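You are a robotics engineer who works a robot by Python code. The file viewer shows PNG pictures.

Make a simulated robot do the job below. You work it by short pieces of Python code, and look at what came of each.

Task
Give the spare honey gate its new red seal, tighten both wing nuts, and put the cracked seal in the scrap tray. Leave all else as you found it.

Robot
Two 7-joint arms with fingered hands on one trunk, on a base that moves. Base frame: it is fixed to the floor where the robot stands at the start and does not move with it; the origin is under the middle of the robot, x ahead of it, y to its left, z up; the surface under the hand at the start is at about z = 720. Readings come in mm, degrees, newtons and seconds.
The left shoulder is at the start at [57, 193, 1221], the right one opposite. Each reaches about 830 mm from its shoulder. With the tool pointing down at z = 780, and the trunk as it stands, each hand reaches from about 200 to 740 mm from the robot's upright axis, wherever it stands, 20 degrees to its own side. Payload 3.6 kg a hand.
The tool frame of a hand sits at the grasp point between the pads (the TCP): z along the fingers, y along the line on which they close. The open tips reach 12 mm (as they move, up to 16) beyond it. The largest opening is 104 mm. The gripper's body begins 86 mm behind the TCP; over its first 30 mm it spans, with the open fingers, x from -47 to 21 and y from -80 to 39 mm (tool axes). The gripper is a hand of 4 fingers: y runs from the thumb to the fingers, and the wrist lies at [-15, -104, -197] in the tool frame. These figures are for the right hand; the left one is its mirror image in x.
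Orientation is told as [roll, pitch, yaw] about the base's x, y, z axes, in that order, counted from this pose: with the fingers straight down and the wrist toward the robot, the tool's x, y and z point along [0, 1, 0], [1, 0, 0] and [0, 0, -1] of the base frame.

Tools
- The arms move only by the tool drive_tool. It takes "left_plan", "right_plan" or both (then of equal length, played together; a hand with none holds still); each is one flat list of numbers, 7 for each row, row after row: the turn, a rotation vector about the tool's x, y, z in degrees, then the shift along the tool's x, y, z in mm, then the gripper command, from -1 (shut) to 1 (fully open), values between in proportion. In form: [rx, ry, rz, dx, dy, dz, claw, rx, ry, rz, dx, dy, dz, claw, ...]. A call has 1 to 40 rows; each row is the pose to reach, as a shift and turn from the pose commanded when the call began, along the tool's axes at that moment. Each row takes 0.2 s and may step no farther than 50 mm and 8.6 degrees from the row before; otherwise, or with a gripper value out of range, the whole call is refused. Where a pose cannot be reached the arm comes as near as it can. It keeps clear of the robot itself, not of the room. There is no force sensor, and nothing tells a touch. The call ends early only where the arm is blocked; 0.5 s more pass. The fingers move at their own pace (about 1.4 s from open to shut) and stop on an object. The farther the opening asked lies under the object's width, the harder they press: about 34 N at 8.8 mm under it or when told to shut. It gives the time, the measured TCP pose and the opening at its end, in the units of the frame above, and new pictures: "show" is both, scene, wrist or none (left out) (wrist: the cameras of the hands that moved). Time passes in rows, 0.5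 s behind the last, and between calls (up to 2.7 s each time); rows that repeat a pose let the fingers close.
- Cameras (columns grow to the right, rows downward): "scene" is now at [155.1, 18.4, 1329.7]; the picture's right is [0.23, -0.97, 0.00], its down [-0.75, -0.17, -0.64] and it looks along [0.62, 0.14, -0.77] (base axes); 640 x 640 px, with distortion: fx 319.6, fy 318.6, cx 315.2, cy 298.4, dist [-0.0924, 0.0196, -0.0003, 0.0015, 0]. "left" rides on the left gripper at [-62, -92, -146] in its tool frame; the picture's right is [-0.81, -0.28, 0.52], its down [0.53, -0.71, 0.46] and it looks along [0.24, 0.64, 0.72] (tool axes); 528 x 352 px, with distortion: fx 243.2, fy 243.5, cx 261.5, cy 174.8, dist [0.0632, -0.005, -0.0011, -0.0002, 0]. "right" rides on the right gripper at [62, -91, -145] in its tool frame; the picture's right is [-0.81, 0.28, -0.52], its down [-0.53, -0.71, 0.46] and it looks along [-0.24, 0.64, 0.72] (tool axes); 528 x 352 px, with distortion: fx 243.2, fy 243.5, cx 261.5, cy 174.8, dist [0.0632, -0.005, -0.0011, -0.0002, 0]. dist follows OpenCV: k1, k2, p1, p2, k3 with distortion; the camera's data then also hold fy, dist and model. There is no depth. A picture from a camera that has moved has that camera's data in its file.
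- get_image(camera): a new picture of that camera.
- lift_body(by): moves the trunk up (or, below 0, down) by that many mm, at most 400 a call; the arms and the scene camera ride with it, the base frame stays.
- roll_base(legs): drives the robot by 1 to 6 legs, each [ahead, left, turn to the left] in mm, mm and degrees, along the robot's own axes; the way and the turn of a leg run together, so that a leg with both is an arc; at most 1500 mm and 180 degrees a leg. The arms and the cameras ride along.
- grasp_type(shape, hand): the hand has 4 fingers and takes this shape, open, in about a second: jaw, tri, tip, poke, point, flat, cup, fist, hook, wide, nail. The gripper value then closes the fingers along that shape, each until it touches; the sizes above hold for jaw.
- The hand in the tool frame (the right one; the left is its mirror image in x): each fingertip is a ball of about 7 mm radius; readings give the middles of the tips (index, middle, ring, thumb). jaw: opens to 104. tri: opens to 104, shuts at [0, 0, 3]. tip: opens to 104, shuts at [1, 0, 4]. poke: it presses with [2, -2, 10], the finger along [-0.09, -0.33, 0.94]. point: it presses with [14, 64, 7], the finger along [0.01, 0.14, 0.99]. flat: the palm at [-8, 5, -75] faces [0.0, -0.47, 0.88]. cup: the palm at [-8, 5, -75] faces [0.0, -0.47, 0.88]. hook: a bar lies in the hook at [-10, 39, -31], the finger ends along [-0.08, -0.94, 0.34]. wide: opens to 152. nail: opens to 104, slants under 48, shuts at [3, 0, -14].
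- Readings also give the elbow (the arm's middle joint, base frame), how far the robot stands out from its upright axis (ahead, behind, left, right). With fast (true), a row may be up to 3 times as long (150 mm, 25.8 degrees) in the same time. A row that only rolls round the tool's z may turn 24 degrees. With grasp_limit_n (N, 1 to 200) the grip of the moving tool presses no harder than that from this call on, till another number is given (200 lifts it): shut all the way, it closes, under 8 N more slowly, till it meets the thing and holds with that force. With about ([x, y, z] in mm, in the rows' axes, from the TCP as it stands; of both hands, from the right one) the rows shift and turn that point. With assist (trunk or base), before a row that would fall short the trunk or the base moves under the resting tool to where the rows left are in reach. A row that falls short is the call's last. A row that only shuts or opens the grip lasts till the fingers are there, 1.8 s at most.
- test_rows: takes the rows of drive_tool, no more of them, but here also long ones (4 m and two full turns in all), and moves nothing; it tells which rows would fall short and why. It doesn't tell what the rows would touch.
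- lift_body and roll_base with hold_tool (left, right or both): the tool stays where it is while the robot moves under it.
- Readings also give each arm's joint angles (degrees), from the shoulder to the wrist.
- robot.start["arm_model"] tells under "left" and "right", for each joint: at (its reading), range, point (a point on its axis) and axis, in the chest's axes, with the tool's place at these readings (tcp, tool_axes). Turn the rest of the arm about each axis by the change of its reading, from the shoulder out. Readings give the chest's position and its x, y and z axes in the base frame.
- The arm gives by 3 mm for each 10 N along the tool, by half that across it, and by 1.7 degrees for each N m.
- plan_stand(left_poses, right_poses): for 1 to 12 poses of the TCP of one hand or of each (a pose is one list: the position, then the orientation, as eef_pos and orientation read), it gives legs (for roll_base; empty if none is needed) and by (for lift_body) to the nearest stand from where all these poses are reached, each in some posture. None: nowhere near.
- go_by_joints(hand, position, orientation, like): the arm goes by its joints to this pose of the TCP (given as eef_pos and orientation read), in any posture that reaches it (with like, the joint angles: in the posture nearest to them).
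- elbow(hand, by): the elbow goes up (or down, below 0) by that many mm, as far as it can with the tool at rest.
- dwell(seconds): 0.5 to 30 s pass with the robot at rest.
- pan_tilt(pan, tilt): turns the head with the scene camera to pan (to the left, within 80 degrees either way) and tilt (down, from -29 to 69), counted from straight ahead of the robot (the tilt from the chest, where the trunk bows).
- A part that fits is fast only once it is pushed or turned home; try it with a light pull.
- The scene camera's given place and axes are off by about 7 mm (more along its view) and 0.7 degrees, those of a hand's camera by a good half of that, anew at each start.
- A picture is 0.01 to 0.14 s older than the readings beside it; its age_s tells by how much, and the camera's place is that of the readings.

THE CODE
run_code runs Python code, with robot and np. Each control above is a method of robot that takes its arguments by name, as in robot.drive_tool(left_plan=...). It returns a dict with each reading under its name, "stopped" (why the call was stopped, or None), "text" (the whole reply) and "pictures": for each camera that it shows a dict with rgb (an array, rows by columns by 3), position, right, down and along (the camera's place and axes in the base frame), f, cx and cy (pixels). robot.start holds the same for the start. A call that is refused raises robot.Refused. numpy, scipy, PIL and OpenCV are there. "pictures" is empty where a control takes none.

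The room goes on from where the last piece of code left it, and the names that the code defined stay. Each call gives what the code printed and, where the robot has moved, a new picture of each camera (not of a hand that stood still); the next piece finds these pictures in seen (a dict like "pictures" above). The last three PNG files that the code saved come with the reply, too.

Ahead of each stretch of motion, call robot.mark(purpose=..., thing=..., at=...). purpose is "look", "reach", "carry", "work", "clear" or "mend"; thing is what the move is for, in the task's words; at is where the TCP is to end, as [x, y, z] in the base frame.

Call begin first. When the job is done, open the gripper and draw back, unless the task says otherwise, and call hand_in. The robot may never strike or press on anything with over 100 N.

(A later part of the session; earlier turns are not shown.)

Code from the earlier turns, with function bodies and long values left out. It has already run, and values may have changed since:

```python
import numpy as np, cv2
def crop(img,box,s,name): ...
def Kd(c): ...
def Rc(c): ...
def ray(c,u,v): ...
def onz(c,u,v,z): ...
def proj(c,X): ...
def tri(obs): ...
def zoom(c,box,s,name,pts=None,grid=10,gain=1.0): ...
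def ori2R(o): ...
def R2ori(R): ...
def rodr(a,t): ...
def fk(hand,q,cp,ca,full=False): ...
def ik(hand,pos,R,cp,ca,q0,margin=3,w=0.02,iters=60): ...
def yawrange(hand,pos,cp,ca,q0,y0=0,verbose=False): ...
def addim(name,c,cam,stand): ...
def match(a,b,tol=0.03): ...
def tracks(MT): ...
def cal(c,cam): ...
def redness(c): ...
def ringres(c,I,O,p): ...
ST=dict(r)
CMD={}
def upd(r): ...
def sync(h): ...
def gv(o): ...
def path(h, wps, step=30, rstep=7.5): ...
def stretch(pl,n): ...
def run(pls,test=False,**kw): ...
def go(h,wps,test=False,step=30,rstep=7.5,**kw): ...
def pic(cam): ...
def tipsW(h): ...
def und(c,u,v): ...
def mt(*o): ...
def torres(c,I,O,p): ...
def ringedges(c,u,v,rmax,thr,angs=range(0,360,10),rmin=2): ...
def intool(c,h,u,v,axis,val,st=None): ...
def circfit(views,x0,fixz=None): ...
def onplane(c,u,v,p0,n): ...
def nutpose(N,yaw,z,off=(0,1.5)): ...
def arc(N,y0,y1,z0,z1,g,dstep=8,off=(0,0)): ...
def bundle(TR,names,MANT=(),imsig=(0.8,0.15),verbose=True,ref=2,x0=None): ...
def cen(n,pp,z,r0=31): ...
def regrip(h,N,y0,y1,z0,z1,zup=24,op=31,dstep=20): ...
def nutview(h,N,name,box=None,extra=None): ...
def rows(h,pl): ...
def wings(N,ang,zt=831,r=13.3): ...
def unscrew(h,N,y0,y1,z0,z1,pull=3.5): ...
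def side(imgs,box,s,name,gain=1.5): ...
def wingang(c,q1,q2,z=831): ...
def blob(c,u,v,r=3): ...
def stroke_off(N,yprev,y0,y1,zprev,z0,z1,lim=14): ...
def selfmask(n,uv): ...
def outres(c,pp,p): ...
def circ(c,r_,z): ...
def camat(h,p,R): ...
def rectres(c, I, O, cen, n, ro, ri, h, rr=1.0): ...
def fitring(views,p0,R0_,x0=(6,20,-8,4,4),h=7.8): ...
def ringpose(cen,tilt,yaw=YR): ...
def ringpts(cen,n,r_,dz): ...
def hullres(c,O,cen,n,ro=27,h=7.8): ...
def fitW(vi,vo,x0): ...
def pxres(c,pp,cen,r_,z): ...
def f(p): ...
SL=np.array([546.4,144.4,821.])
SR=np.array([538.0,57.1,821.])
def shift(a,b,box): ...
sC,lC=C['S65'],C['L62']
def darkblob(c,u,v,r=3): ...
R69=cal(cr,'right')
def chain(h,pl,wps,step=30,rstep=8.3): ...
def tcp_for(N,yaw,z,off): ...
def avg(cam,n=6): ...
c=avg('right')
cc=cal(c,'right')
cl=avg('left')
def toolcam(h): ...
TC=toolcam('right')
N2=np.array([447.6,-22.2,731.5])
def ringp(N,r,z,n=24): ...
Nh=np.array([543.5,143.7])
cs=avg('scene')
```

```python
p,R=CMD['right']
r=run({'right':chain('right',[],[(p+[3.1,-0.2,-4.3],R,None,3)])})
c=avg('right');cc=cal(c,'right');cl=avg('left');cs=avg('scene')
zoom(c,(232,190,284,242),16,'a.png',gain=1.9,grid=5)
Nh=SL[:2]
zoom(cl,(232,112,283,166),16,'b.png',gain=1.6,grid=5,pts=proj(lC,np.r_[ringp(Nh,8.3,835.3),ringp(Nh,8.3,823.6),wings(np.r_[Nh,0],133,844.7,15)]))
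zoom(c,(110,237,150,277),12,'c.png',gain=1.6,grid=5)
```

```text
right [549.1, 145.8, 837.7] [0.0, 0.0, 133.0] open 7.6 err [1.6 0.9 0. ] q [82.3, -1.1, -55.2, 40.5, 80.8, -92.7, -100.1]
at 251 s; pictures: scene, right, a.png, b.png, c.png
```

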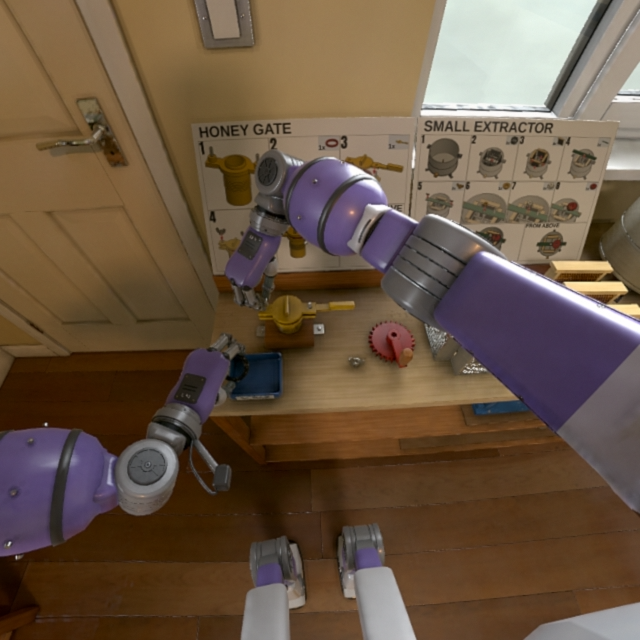

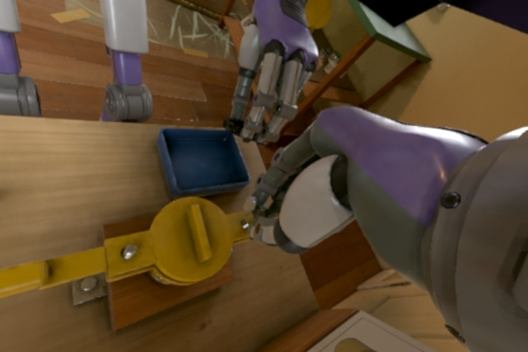

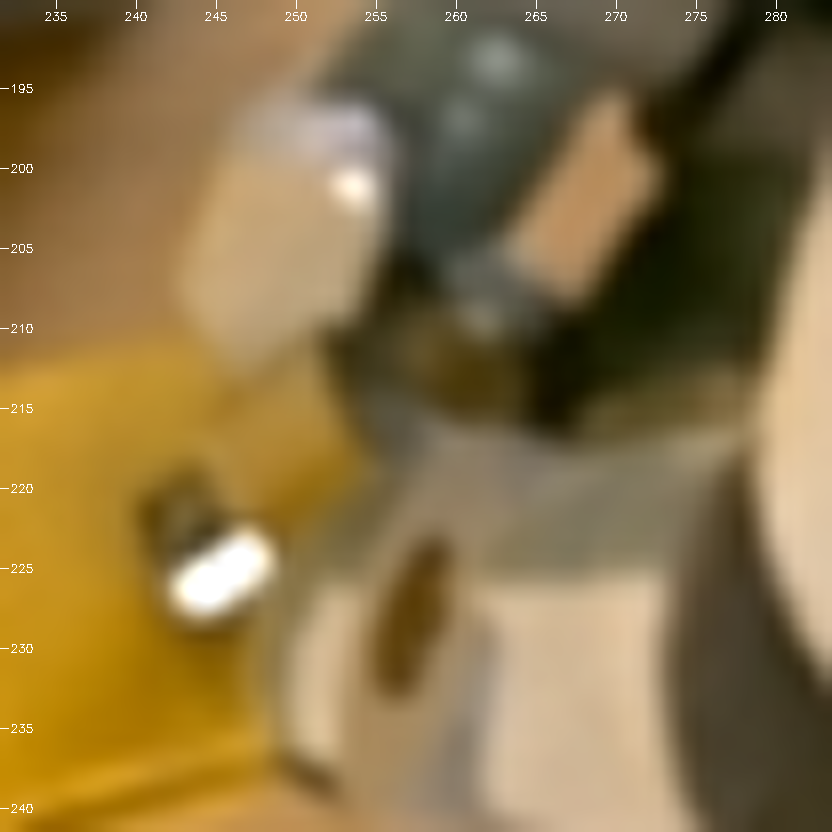

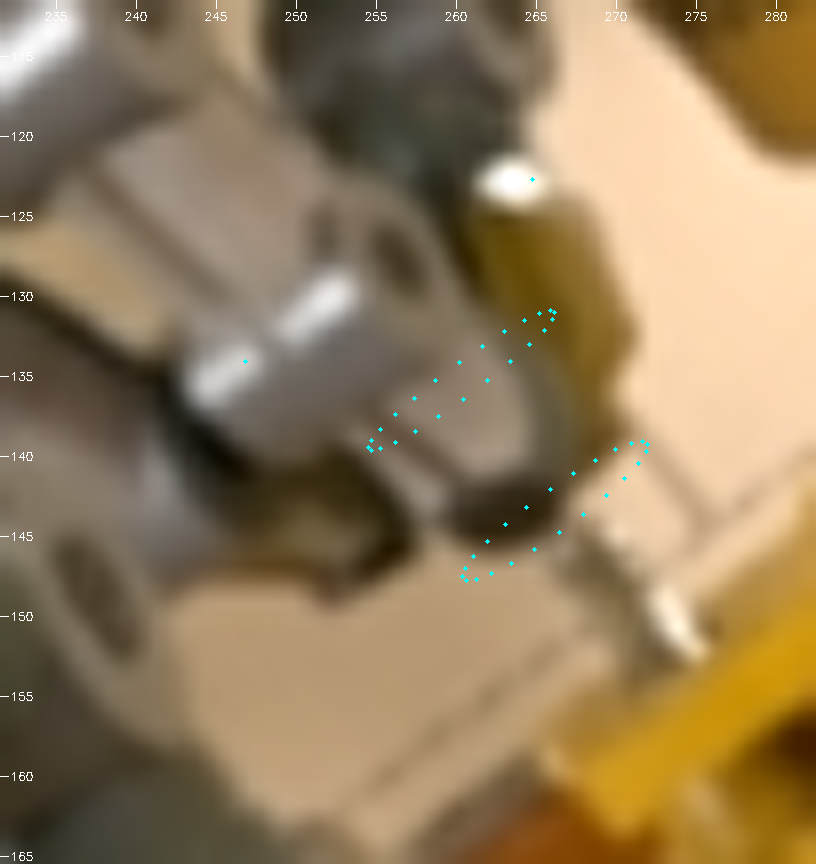

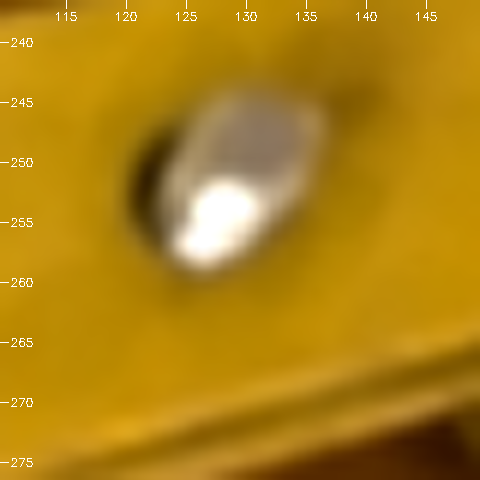

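```python
nt=onz(TC,260.4,212.6,1.3);R=CMD['right'][1]
for z in(27,28,29,30):
    a=onz(TC,244.8,223.4,z);b=onz(TC,131.0,248.2,z-12.2);print(z,'stud L',a.round(1),'stud R',b.round(1),'span',np.linalg.norm((a-b)[:2]).round(1),'nut-stud world',(R@np.r_[(nt-a)[:2],0]).round(1))
zoom(cs,(245,283,280,318),24,'c.png',gain=1.8,grid=5,pts=proj(sC,np.r_[ringp(Nh,8.3,835.3),wings(np.r_[Nh,0],133,844.7,13.3)]))
print(proj(sC,wings(np.r_[Nh,0],133,844.7,13.3)))
zoom(cl,(255,132,285,162),28,'b.png',gain=1.3,grid=5)
```

```text
27 stud L [ 2.1  0.2 27. ] stud R [ 66.9 -57.8  14.8] span 86.9 nut-stud world [-0.2  0.3  0. ]
28 stud L [ 1.7  0.8 28. ] stud R [ 66.9 -57.5  15.8] span 87.4 nut-stud world [-0.1 -0.4  0. ]
29 stud L [ 1.4  1.4 29. ] stud R [ 66.9 -57.3  16.8] span 87.9 nut-stud world [ 0.1 -1.   0. ]
30 stud L [ 1.1  1.9 30. ] stud R [ 66.9 -57.   17.8] span 88.4 nut-stud world [ 0.2 -1.7  0. ]
[[266.1475372  301.35191032]
 [255.76659062 294.00887445]]
at 251 s; pictures: c.png, b.png
```

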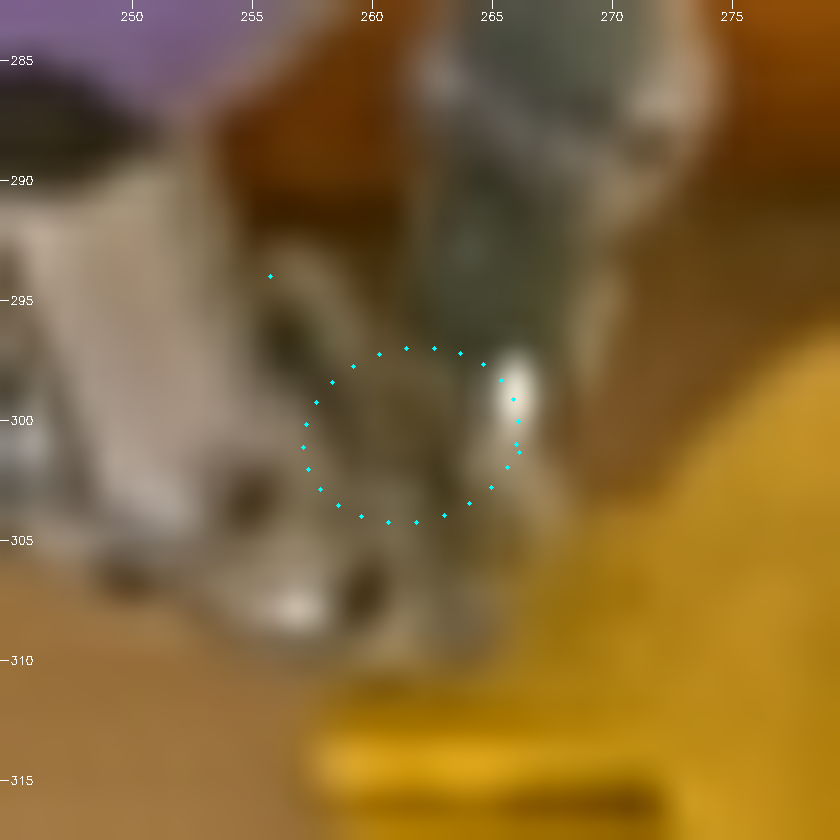

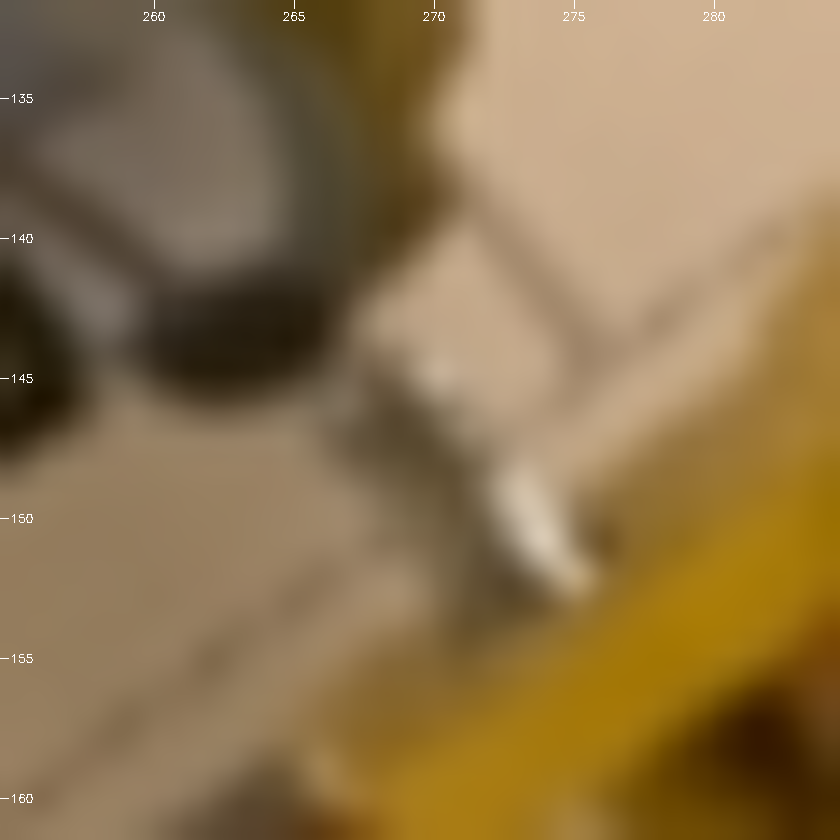

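```python
p,R=CMD['right']
robot.mark(purpose='carry',thing='left wing nut',at=[548,145,827])
r=run({'right':chain('right',[],[(p+[0,-0.5,-1.5],R,None,2),(p+[0,-0.5,-9],R,None,1.9)])})
c=avg('right',3);cl=avg('left',3)
zoom(c,(232,190,284,242),16,'a.png',gain=1.9,grid=5)
zoom(cl,(232,112,283,166),16,'b.png',gain=1.6,grid=5,pts=proj(lC,np.r_[ringp(Nh,8.3,826.3),ringp(Nh,8.3,814.6),wings(np.r_[Nh,0],133,835.7,15)]))
print(ST['right_fingertips'])
```

```text
right [549.3, 145.9, 830.0] [-0.1, 0.0, 133.0] open 6.4 err [1.8 1.5 1.3] q [82.1, -1.8, -55.3, 38.3, 80.5, -91.9, -101.7]
[[8.7, 9.2, 4.5], [-8.3, 6.8, 3.4], [-25.2, -4.5, -66.8], [-0.7, -13.0, 3.0]]
at 253 s; pictures: scene, right, a.png, b.png
```

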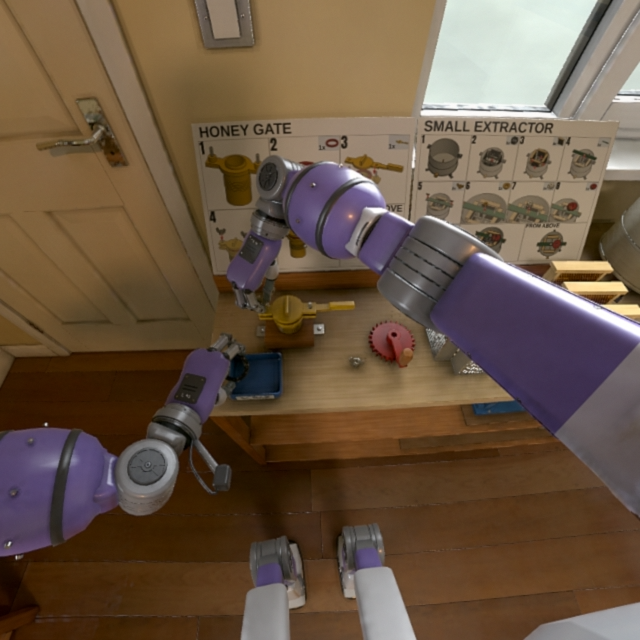

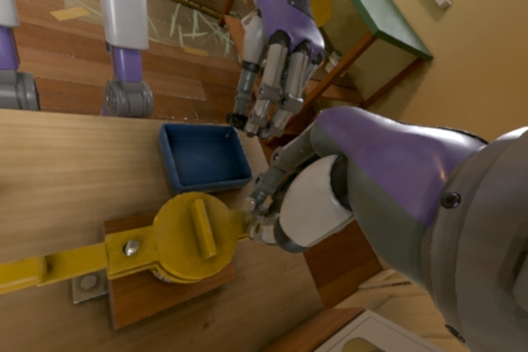

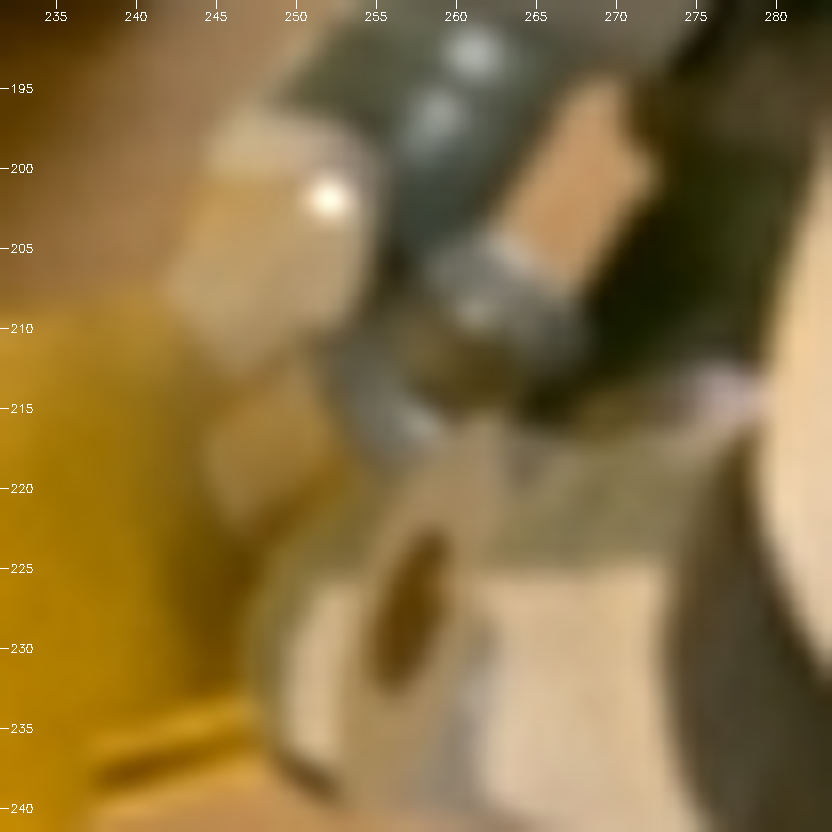

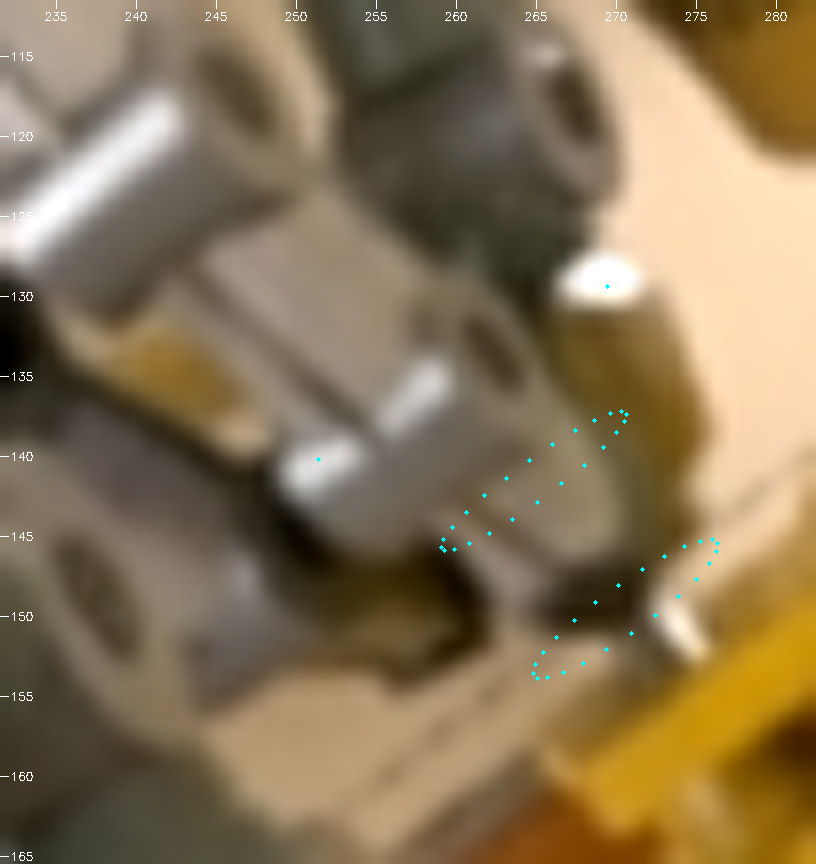

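```python
p,R=CMD['right'];AL=np.array([545.1,143.4]);o1=(R.T@np.r_[AL-p[:2],0])[:2];print(o1)
pl=chain('right',[],[([p[0],p[1],823.6],R,None,2)])+arc(AL,133,-42,823.6,823.1,-1,11,off=o1)
t=run({'right':pl},test=True);assert 'every row' in t['text']
robot.mark(purpose='work',thing='left wing nut',at=[546,144,823])
r=run({'right':pl},grasp_limit_n=16)
def look(N,zb,yaw,box=(240,118,291,172)):
    global c,cl
    c=avg('right',3);cl=avg('left',3)
    zoom(c,(228,185,292,247),13,'a.png',gain=1.7,grid=5)
    zoom(cl,box,16,'b.png',gain=1.6,grid=5,pts=proj(lC,np.r_[ringp(N,8.3,zb+11.7),ringp(N,8.3,zb),wings(np.r_[N[:2],0],yaw,zb+21,15)]))
    print(ST['right_fingertips'])
look(SL,811.3,-42)
```

```text
[2.41458573 0.86321423]
every row is in reach
right fingertips at the last pose, as now bent (base frame): [[557.0, 143.0, 818.0], [543.0, 132.0, 819.0], [524.0, 127.0, 888.0], [533.0, 151.0, 819.0]]
right [546.1, 141.2, 824.8] [0.3, 0.1, -41.9] open 6.2 err [ 3.3 -1.   1.7] q [58.5, -5.3, -56.0, 79.6, -11.4, -106.8, 90.2]
[[8.7, 9.2, 4.5], [-9.2, 5.8, 2.8], [-25.2, -4.5, -66.8], [-0.2, -11.9, 2.1]]
at 257 s; pictures: scene, right, a.png, b.png
```

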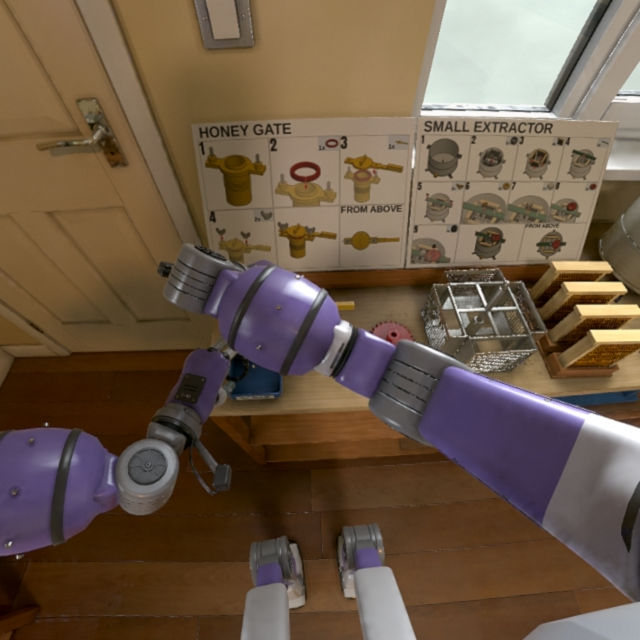

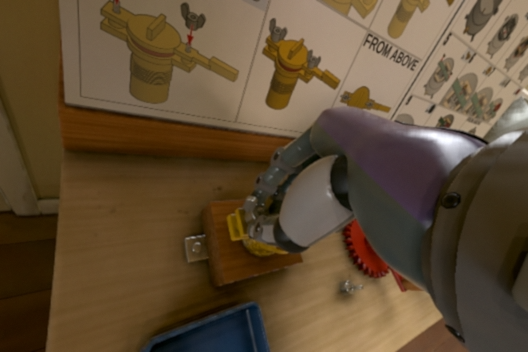

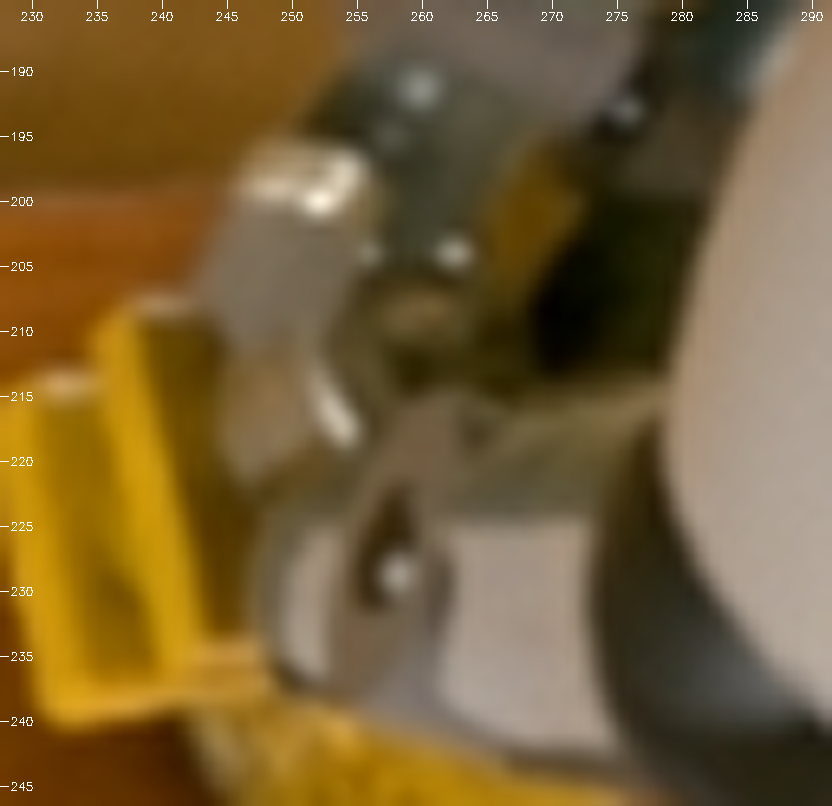

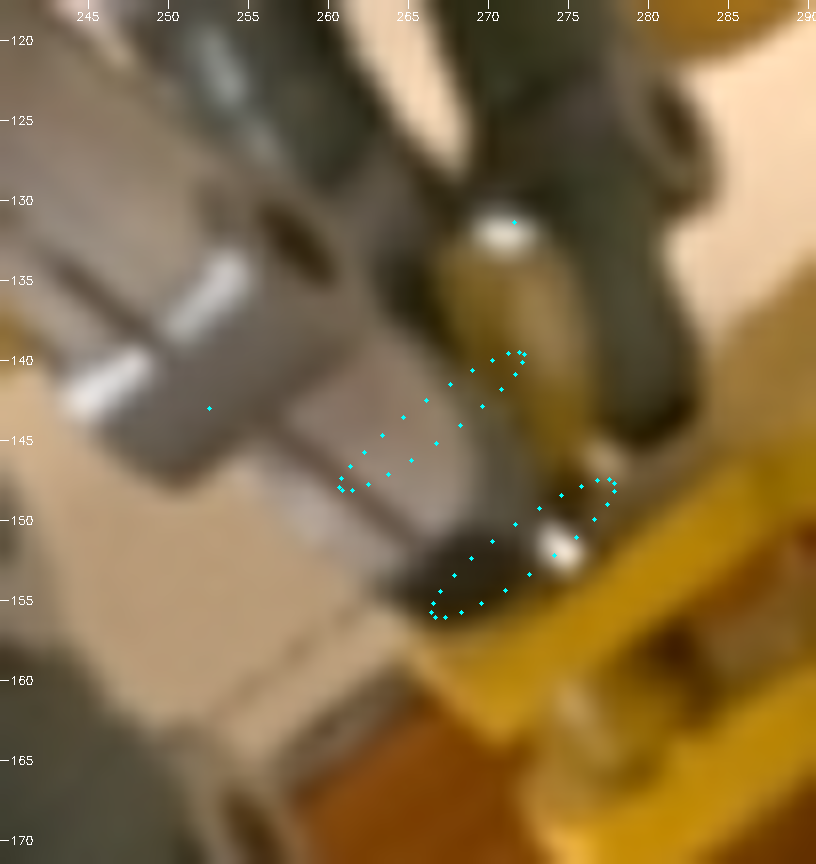

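```python
AL=np.array([545.4,143.2])
def regrip2(h,A,y0,y1,z0,z1,zup=24,op=31,dstep=22):
    g=gv(op);p,R=CMD[h]
    pl=[(p,R,g)]
    pa,_=nutpose(A,y0,z0+zup*.45,(0,0));pb,_=nutpose(A,y0,z0+zup,(0,0))
    pl+=[((pa+p)/2*[1,1,0]+[0,0,pa[2]],R,g),(pb,R,g)]
    pl+=arc(A,y0,y1,z0+zup,z0+zup,g,dstep)
    pe,Re=nutpose(A,y1,z1,(0,0))
    pl+=[(pe+[0,0,(z0+zup-z1)*f],Re,g) for f in(.6,.25,0)]
    return pl
pl=regrip2('right',AL,-42,136,823.1,824.3)
t=run({'right':pl},test=True);assert 'every row' in t['text']
r=run({'right':pl})
look(SL,811.5,-40)
```

```text
every row is in reach
right fingertips at the last pose, as now bent (base frame): [[533.0, 145.0, 820.0], [548.0, 155.0, 821.0], [566.0, 159.0, 890.0], [555.0, 136.0, 822.0]]
right [546.9, 144.9, 824.0] [-0.2, 0.0, 135.9] open 31.2 err [ 1.5  1.7 -0.3] q [86.9, -1.0, -71.2, 35.2, 95.8, -87.8, -105.7]
[[9.3, 22.0, 4.0], [-8.5, 23.3, 3.9], [-25.0, -7.3, -55.5], [0.3, -23.3, 2.8]]
at 261 s; pictures: scene, right, a.png, b.png
```

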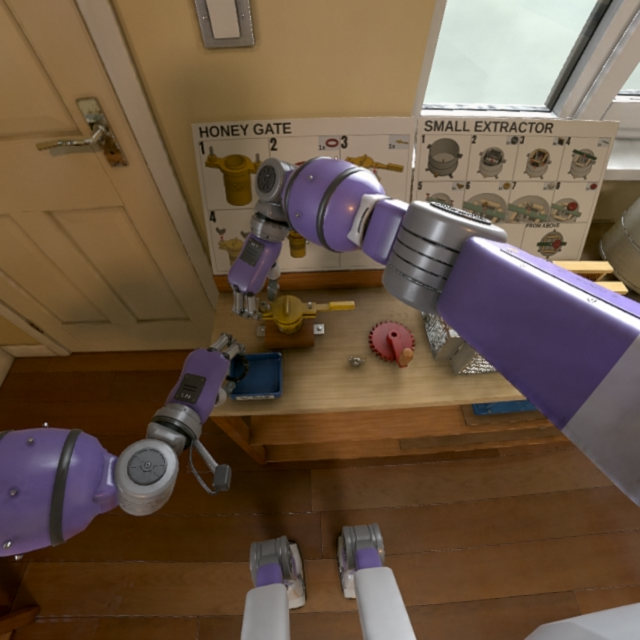

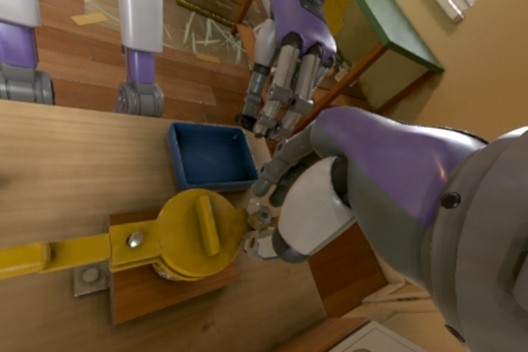

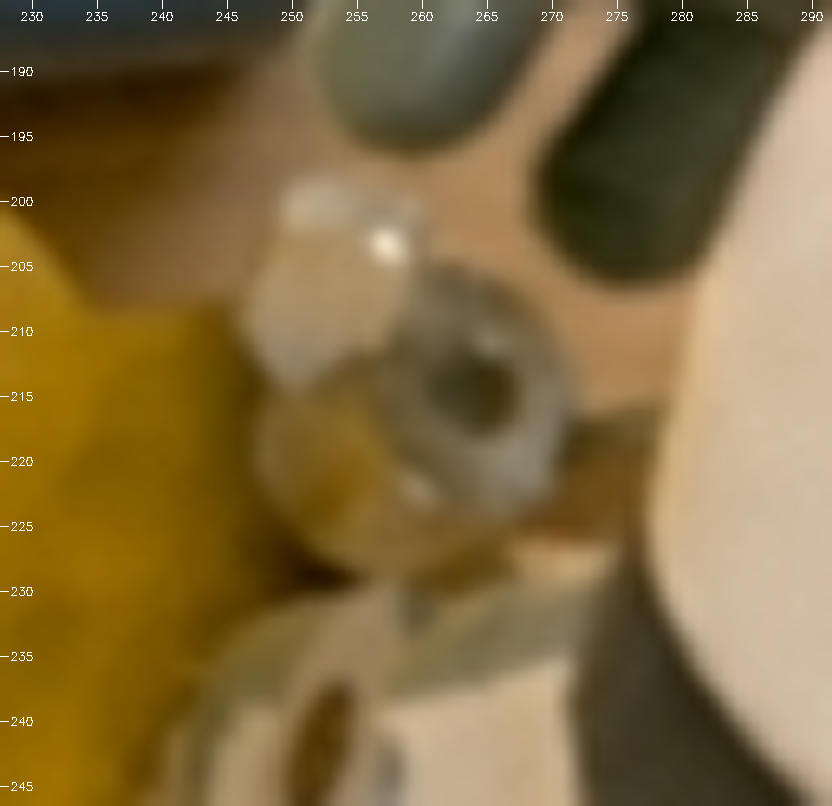

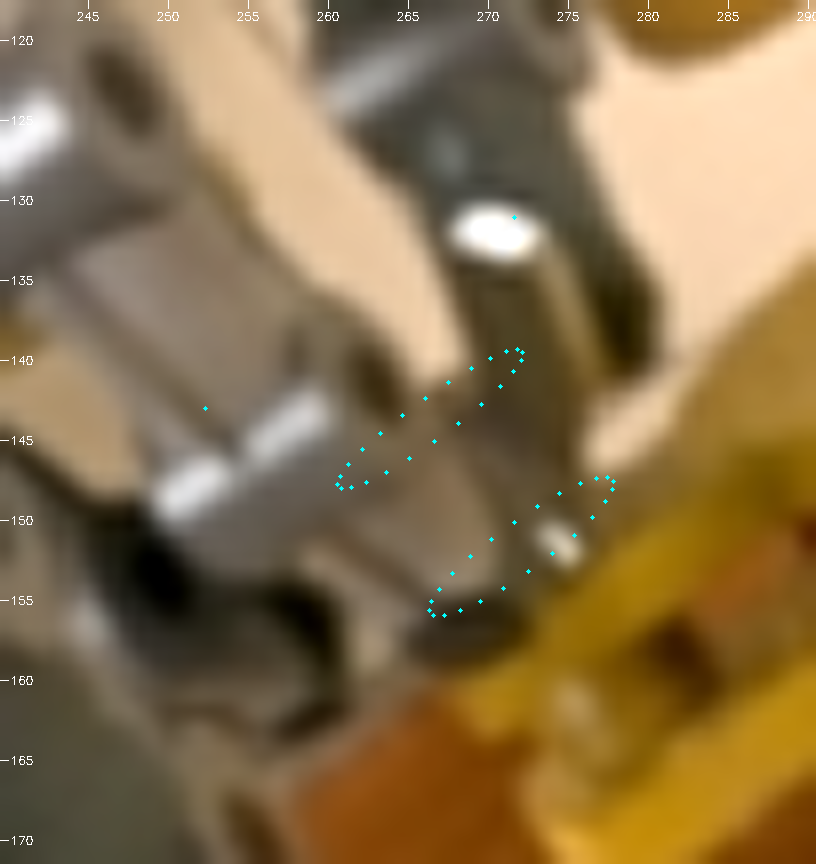

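```python
print(onz(TC,264.2,214.6,0.8).round(1))
HIST=[cl]
def stroke(A,y0,y1,z0,z1,lim=16,dstep=12):
    p,R=CMD['right']
    pl=[(p,R,-1),(p,R,-1)][:1]+arc(A,y0,y1,z0,z1,-1,dstep)
    return pl
p,R=CMD['right']
pl=[(p,R,-1)]+[(p+[0,0,-0.4],R,-1)]+arc(AL,136,-42,823.7,823.1,-1,12)
r=run({'right':pl},grasp_limit_n=16)
cm=avg('right',2);zoom(cm,(228,185,292,247),13,'c.png',gain=1.7,grid=5);print(ST['right_fingertips'])
r=run({'right':regrip2('right',AL,-42,136,823.1,823.8)})
look(SL,811.5,-40);HIST.append(cl)
```

```text
[-1.3  0.5  0.8]
right [546.7, 145.5, 822.8] [0.4, -0.3, -42.5] open 5.1 err [ 1.3  2.3 -0.3] q [64.3, -3.0, -63.7, 78.5, -2.3, -107.4, 97.7]
[[8.9, 5.1, 3.9], [-10.0, 8.0, 4.1], [-25.1, -4.2, -65.6], [1.0, -12.0, 2.0]]
right [546.5, 143.2, 821.8] [-0.2, -0.2, 136.0] open 32.5 err [ 1.1  0.  -2. ] q [87.9, -0.7, -74.8, 35.0, 99.5, -86.6, -106.2]
[[8.8, 22.4, 4.2], [-8.7, 23.7, 3.2], [-24.9, -6.9, -54.3], [-0.4, -22.9, 2.3]]
at 270 s; pictures: scene, c.png, a.png, b.png
```

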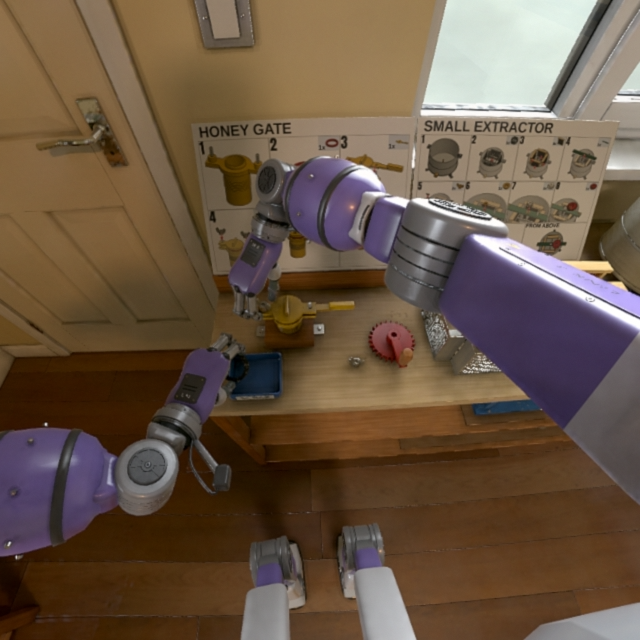

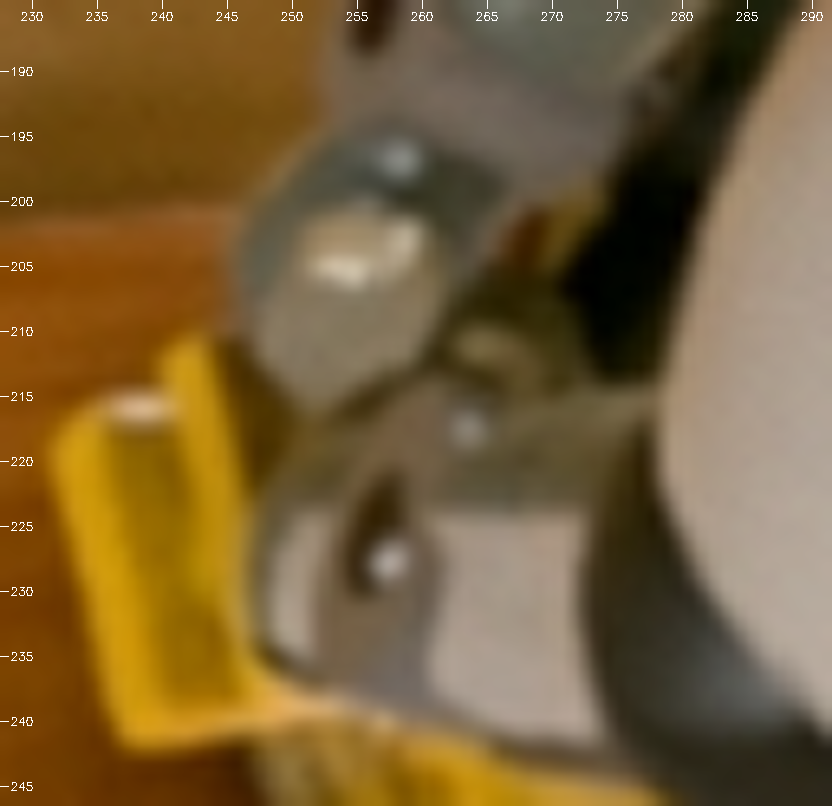

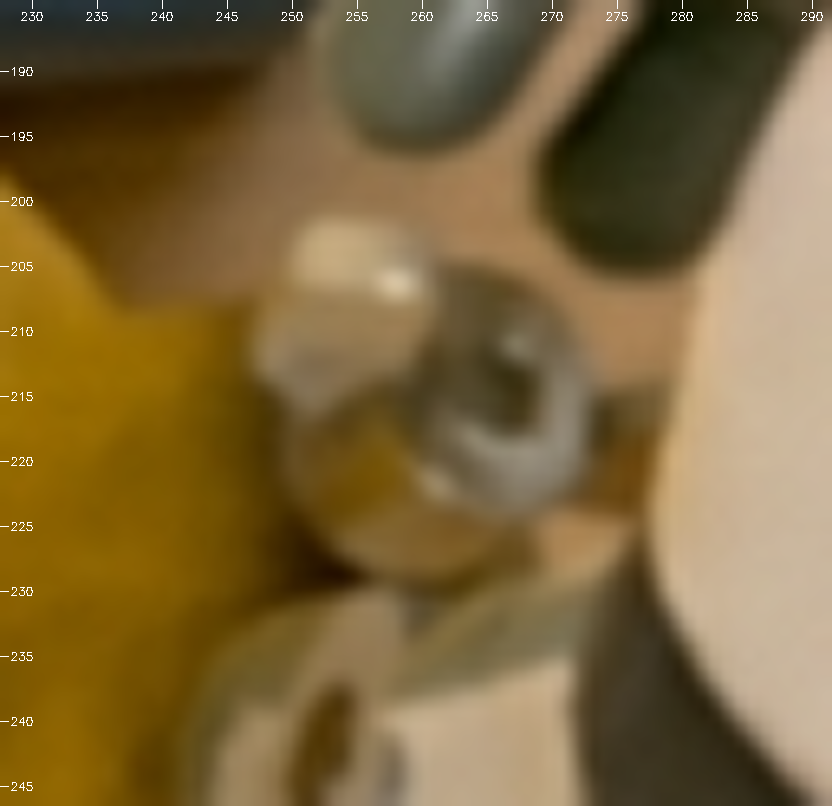

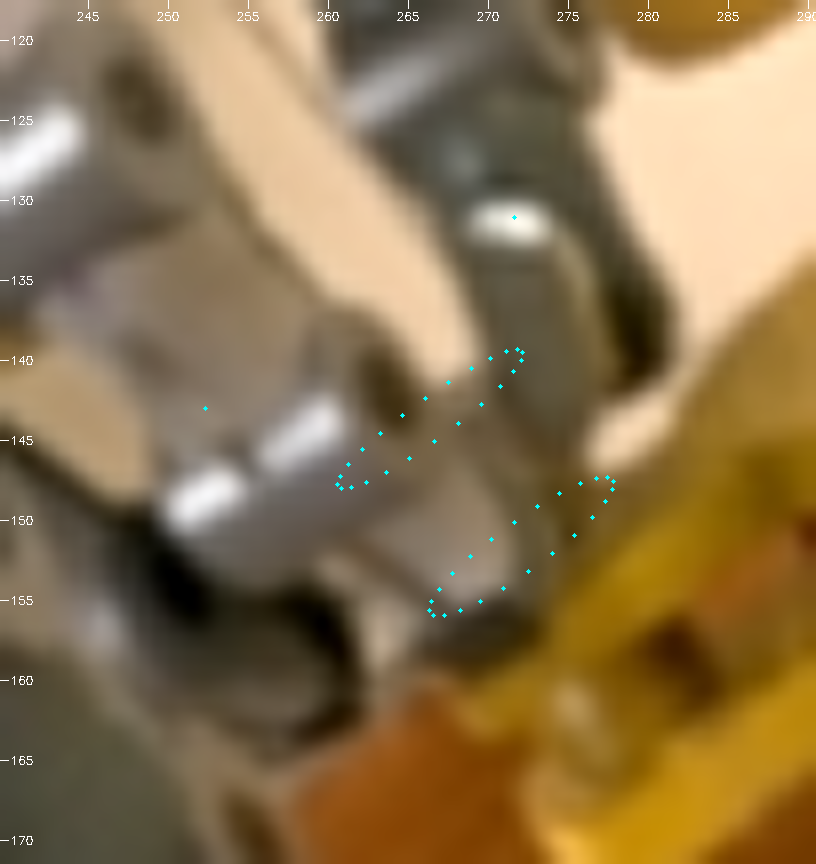

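```python
print(onz(TC,265.8,214.8,0.8).round(1))
def turn(A,y0,y1,z0,z1,lim=16,A0=None,dstep=12):
    p,R=CMD['right'];p0,R0=nutpose(A,y0,z0,(0,0))
    pl=[(p,R,-1),(p0,R0,-1)]+arc(A,y0,y1,z0,z1,-1,dstep)
    r=run({'right':pl},grasp_limit_n=lim);print(ST['right_fingertips']);return avg('right',2)
AL=np.array([545.7,143.7])
ends=[];opens=[]
z=823.3
for k in range(2):
    ends.append(turn(AL,136,-46,z,z-0.6))
    r=run({'right':regrip2('right',AL,-46,136,z-0.6,z)});z-=0.5
    opens.append(avg('right',2));HIST.append(avg('left',3))
side(ends,(232,190,288,244),9,'a.png',1.7);side(opens,(232,190,288,244),9,'b.png',1.7);side(HIST,(256,122,288,166),11,'c.png',1.6)
```

```text
[-2.6  1.1  0.8]
right [547.5, 144.2, 822.9] [0.3, -0.1, -46.5] open 8.0 err [1.8 0.5 0.2] q [67.2, -3.4, -66.8, 75.7, 2.6, -108.8, 103.6]
[[8.5, 8.3, 2.5], [-9.8, 10.0, 2.3], [-25.1, -5.1, -65.9], [0.1, -11.9, 2.7]]
right [546.7, 145.3, 823.1] [0.0, 0.0, 136.1] open 32.9 err [ 1.   1.6 -0.2] q [89.6, -0.9, -80.2, 34.1, 104.8, -85.0, -106.7]
right [547.4, 144.7, 822.3] [0.0, 0.1, -46.3] open 9.4 err [1.7 1.  0.1] q [71.6, -1.7, -72.9, 75.8, 10.5, -108.2, 108.6]
[[8.7, 8.1, 4.0], [-9.2, 8.7, 3.4], [-25.0, -3.9, -65.8], [-0.2, -12.3, 2.2]]
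right [546.6, 144.0, 822.4] [0.2, -0.2, 136.0] open 33.0 err [ 0.9  0.3 -0.4] q [90.3, -1.0, -82.3, 33.7, 107.0, -84.6, -107.0]
at 290 s; pictures: scene, a.png, b.png, c.png
```

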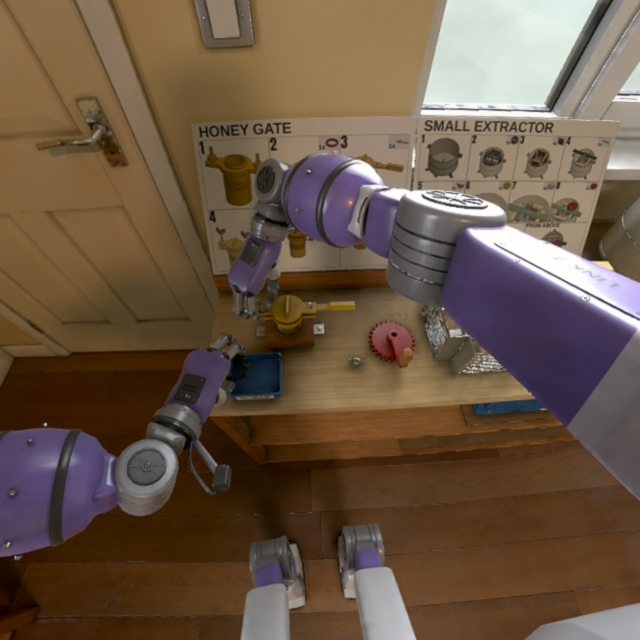

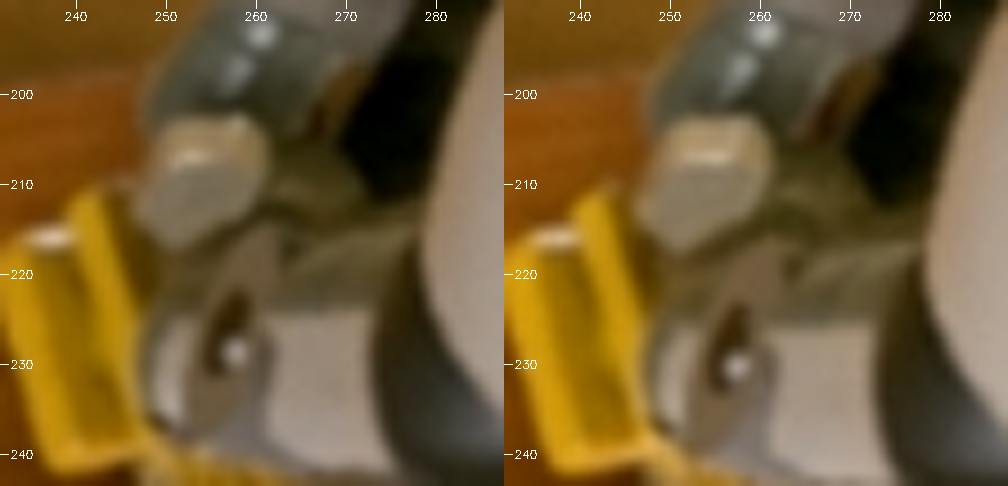

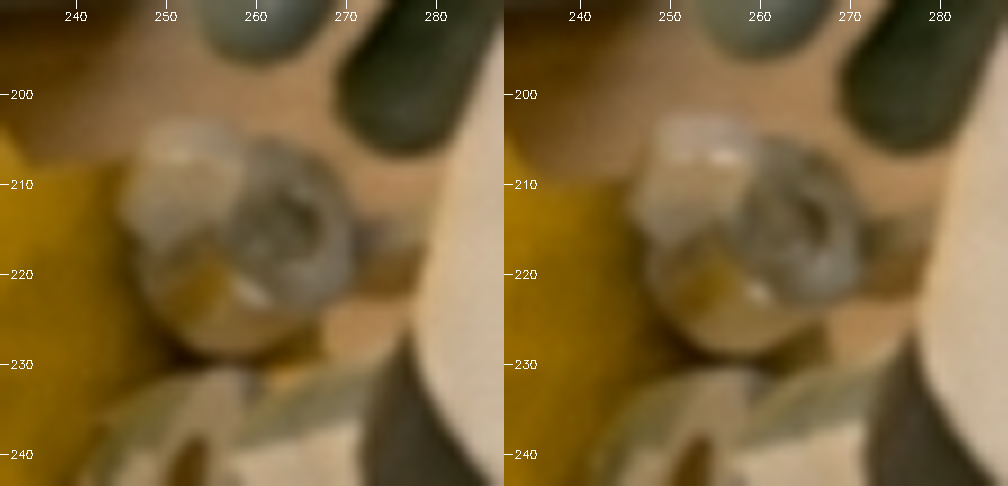

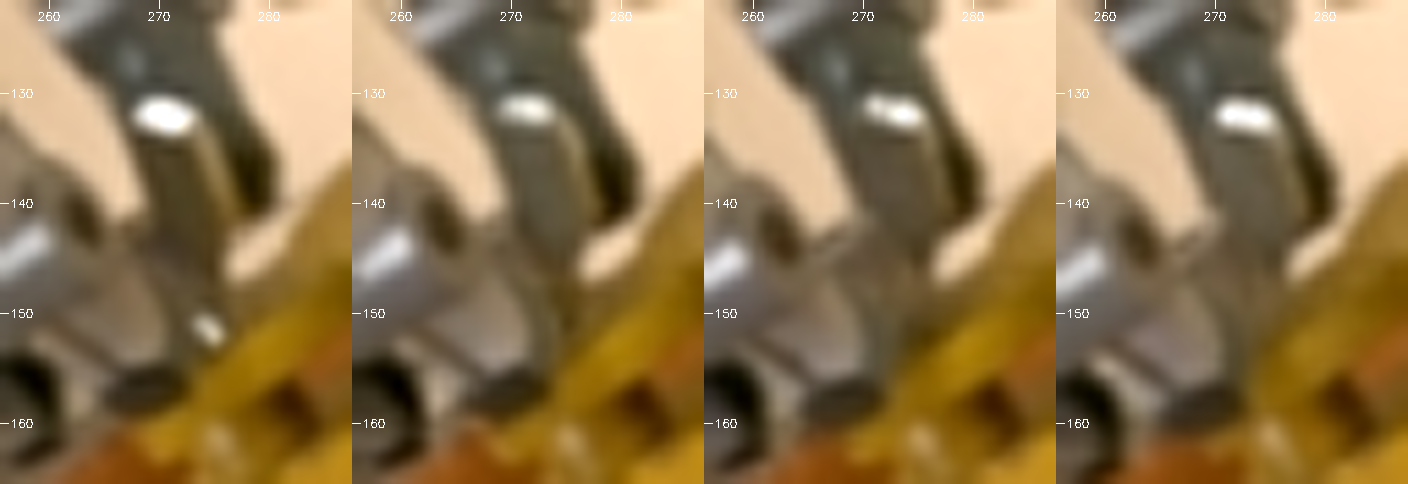

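```python
ends.append(turn(AL,136,-46,822.5,822.1))
r=run({'right':regrip2('right',AL,-46,136,822.1,822.3)})
opens.append(avg('right',2));HIST.append(avg('left',3))
side(ends[-2:],(232,190,288,244),9,'a.png',1.7);side(opens[-2:],(232,190,288,244),9,'b.png',1.7);side(HIST[-4:],(256,122,288,166),11,'c.png',1.6)
```

```text
right [547.0, 144.2, 822.0] [-0.3, 0.1, -46.0] open 6.5 err [ 1.3  0.5 -0.1] q [72.6, -1.4, -74.3, 75.6, 12.2, -107.9, 109.4]
[[7.3, 8.7, 3.4], [-8.4, 9.0, 3.5], [-24.8, -4.1, -65.8], [0.2, -12.1, 2.8]]
right [546.9, 143.9, 822.2] [0.1, -0.1, 135.9] open 31.5 err [ 1.2  0.2 -0.1] q [90.4, -0.9, -82.7, 33.7, 107.3, -84.3, -107.0]
at 300 s; pictures: scene, a.png, b.png, c.png
```

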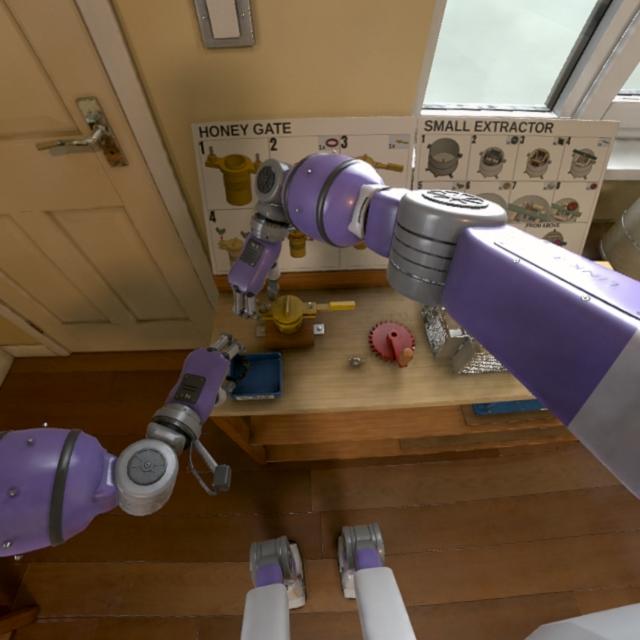

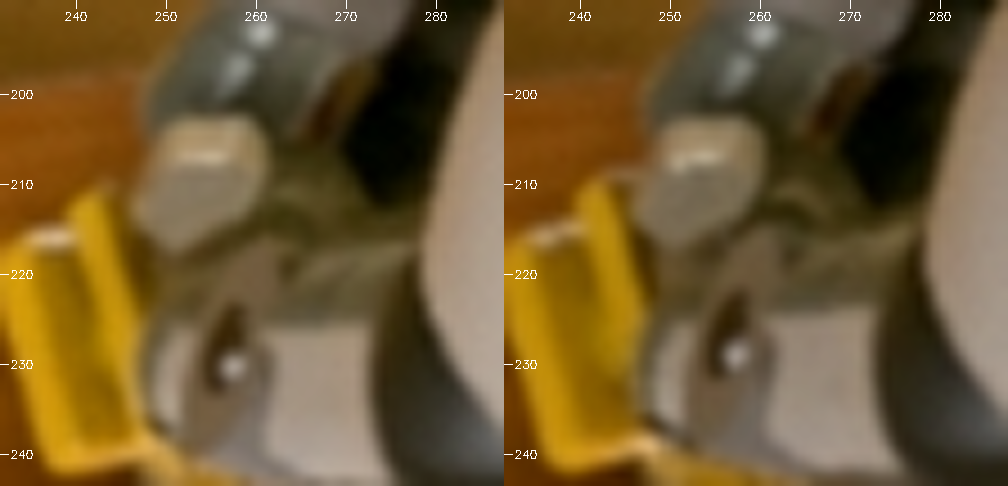

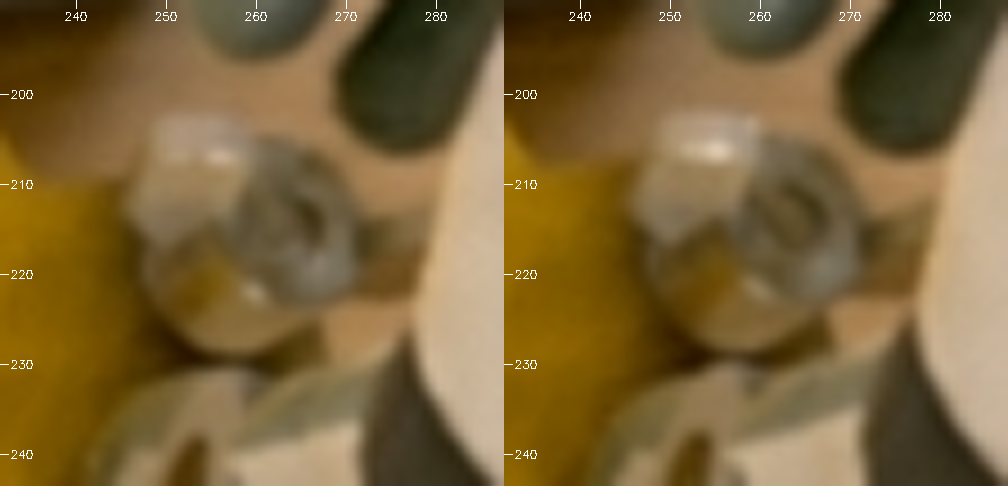

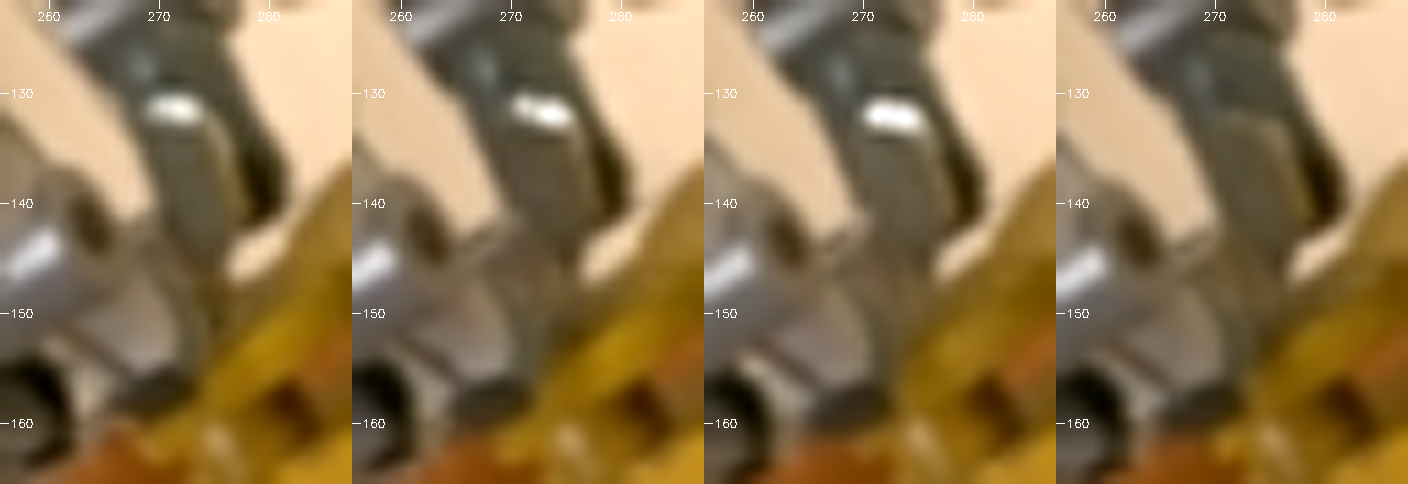

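```python
ends.append(turn(AL,136,-46,822.2,821.9,dstep=10))
cl=avg('left',3)
side(ends[-2:],(232,190,288,244),9,'a.png',1.7)
zoom(cl,(240,118,291,172),16,'b.png',gain=1.6,grid=5,pts=proj(lC,np.r_[ringp(SL,8.3,820.5),ringp(SL,8.3,808.8),wings(SL,-30,829.8,15)]))
```

```text
right [546.5, 144.4, 822.0] [0.3, -0.1, -46.1] open 6.2 err [0.8 0.7 0.1] q [72.5, -1.2, -74.6, 76.0, 12.2, -107.7, 110.1]
[[7.5, 8.8, 3.3], [-8.8, 9.3, 4.2], [-25.5, -4.2, -65.5], [1.0, -12.8, 3.0]]
at 305 s; pictures: scene, right, a.png, b.png
```

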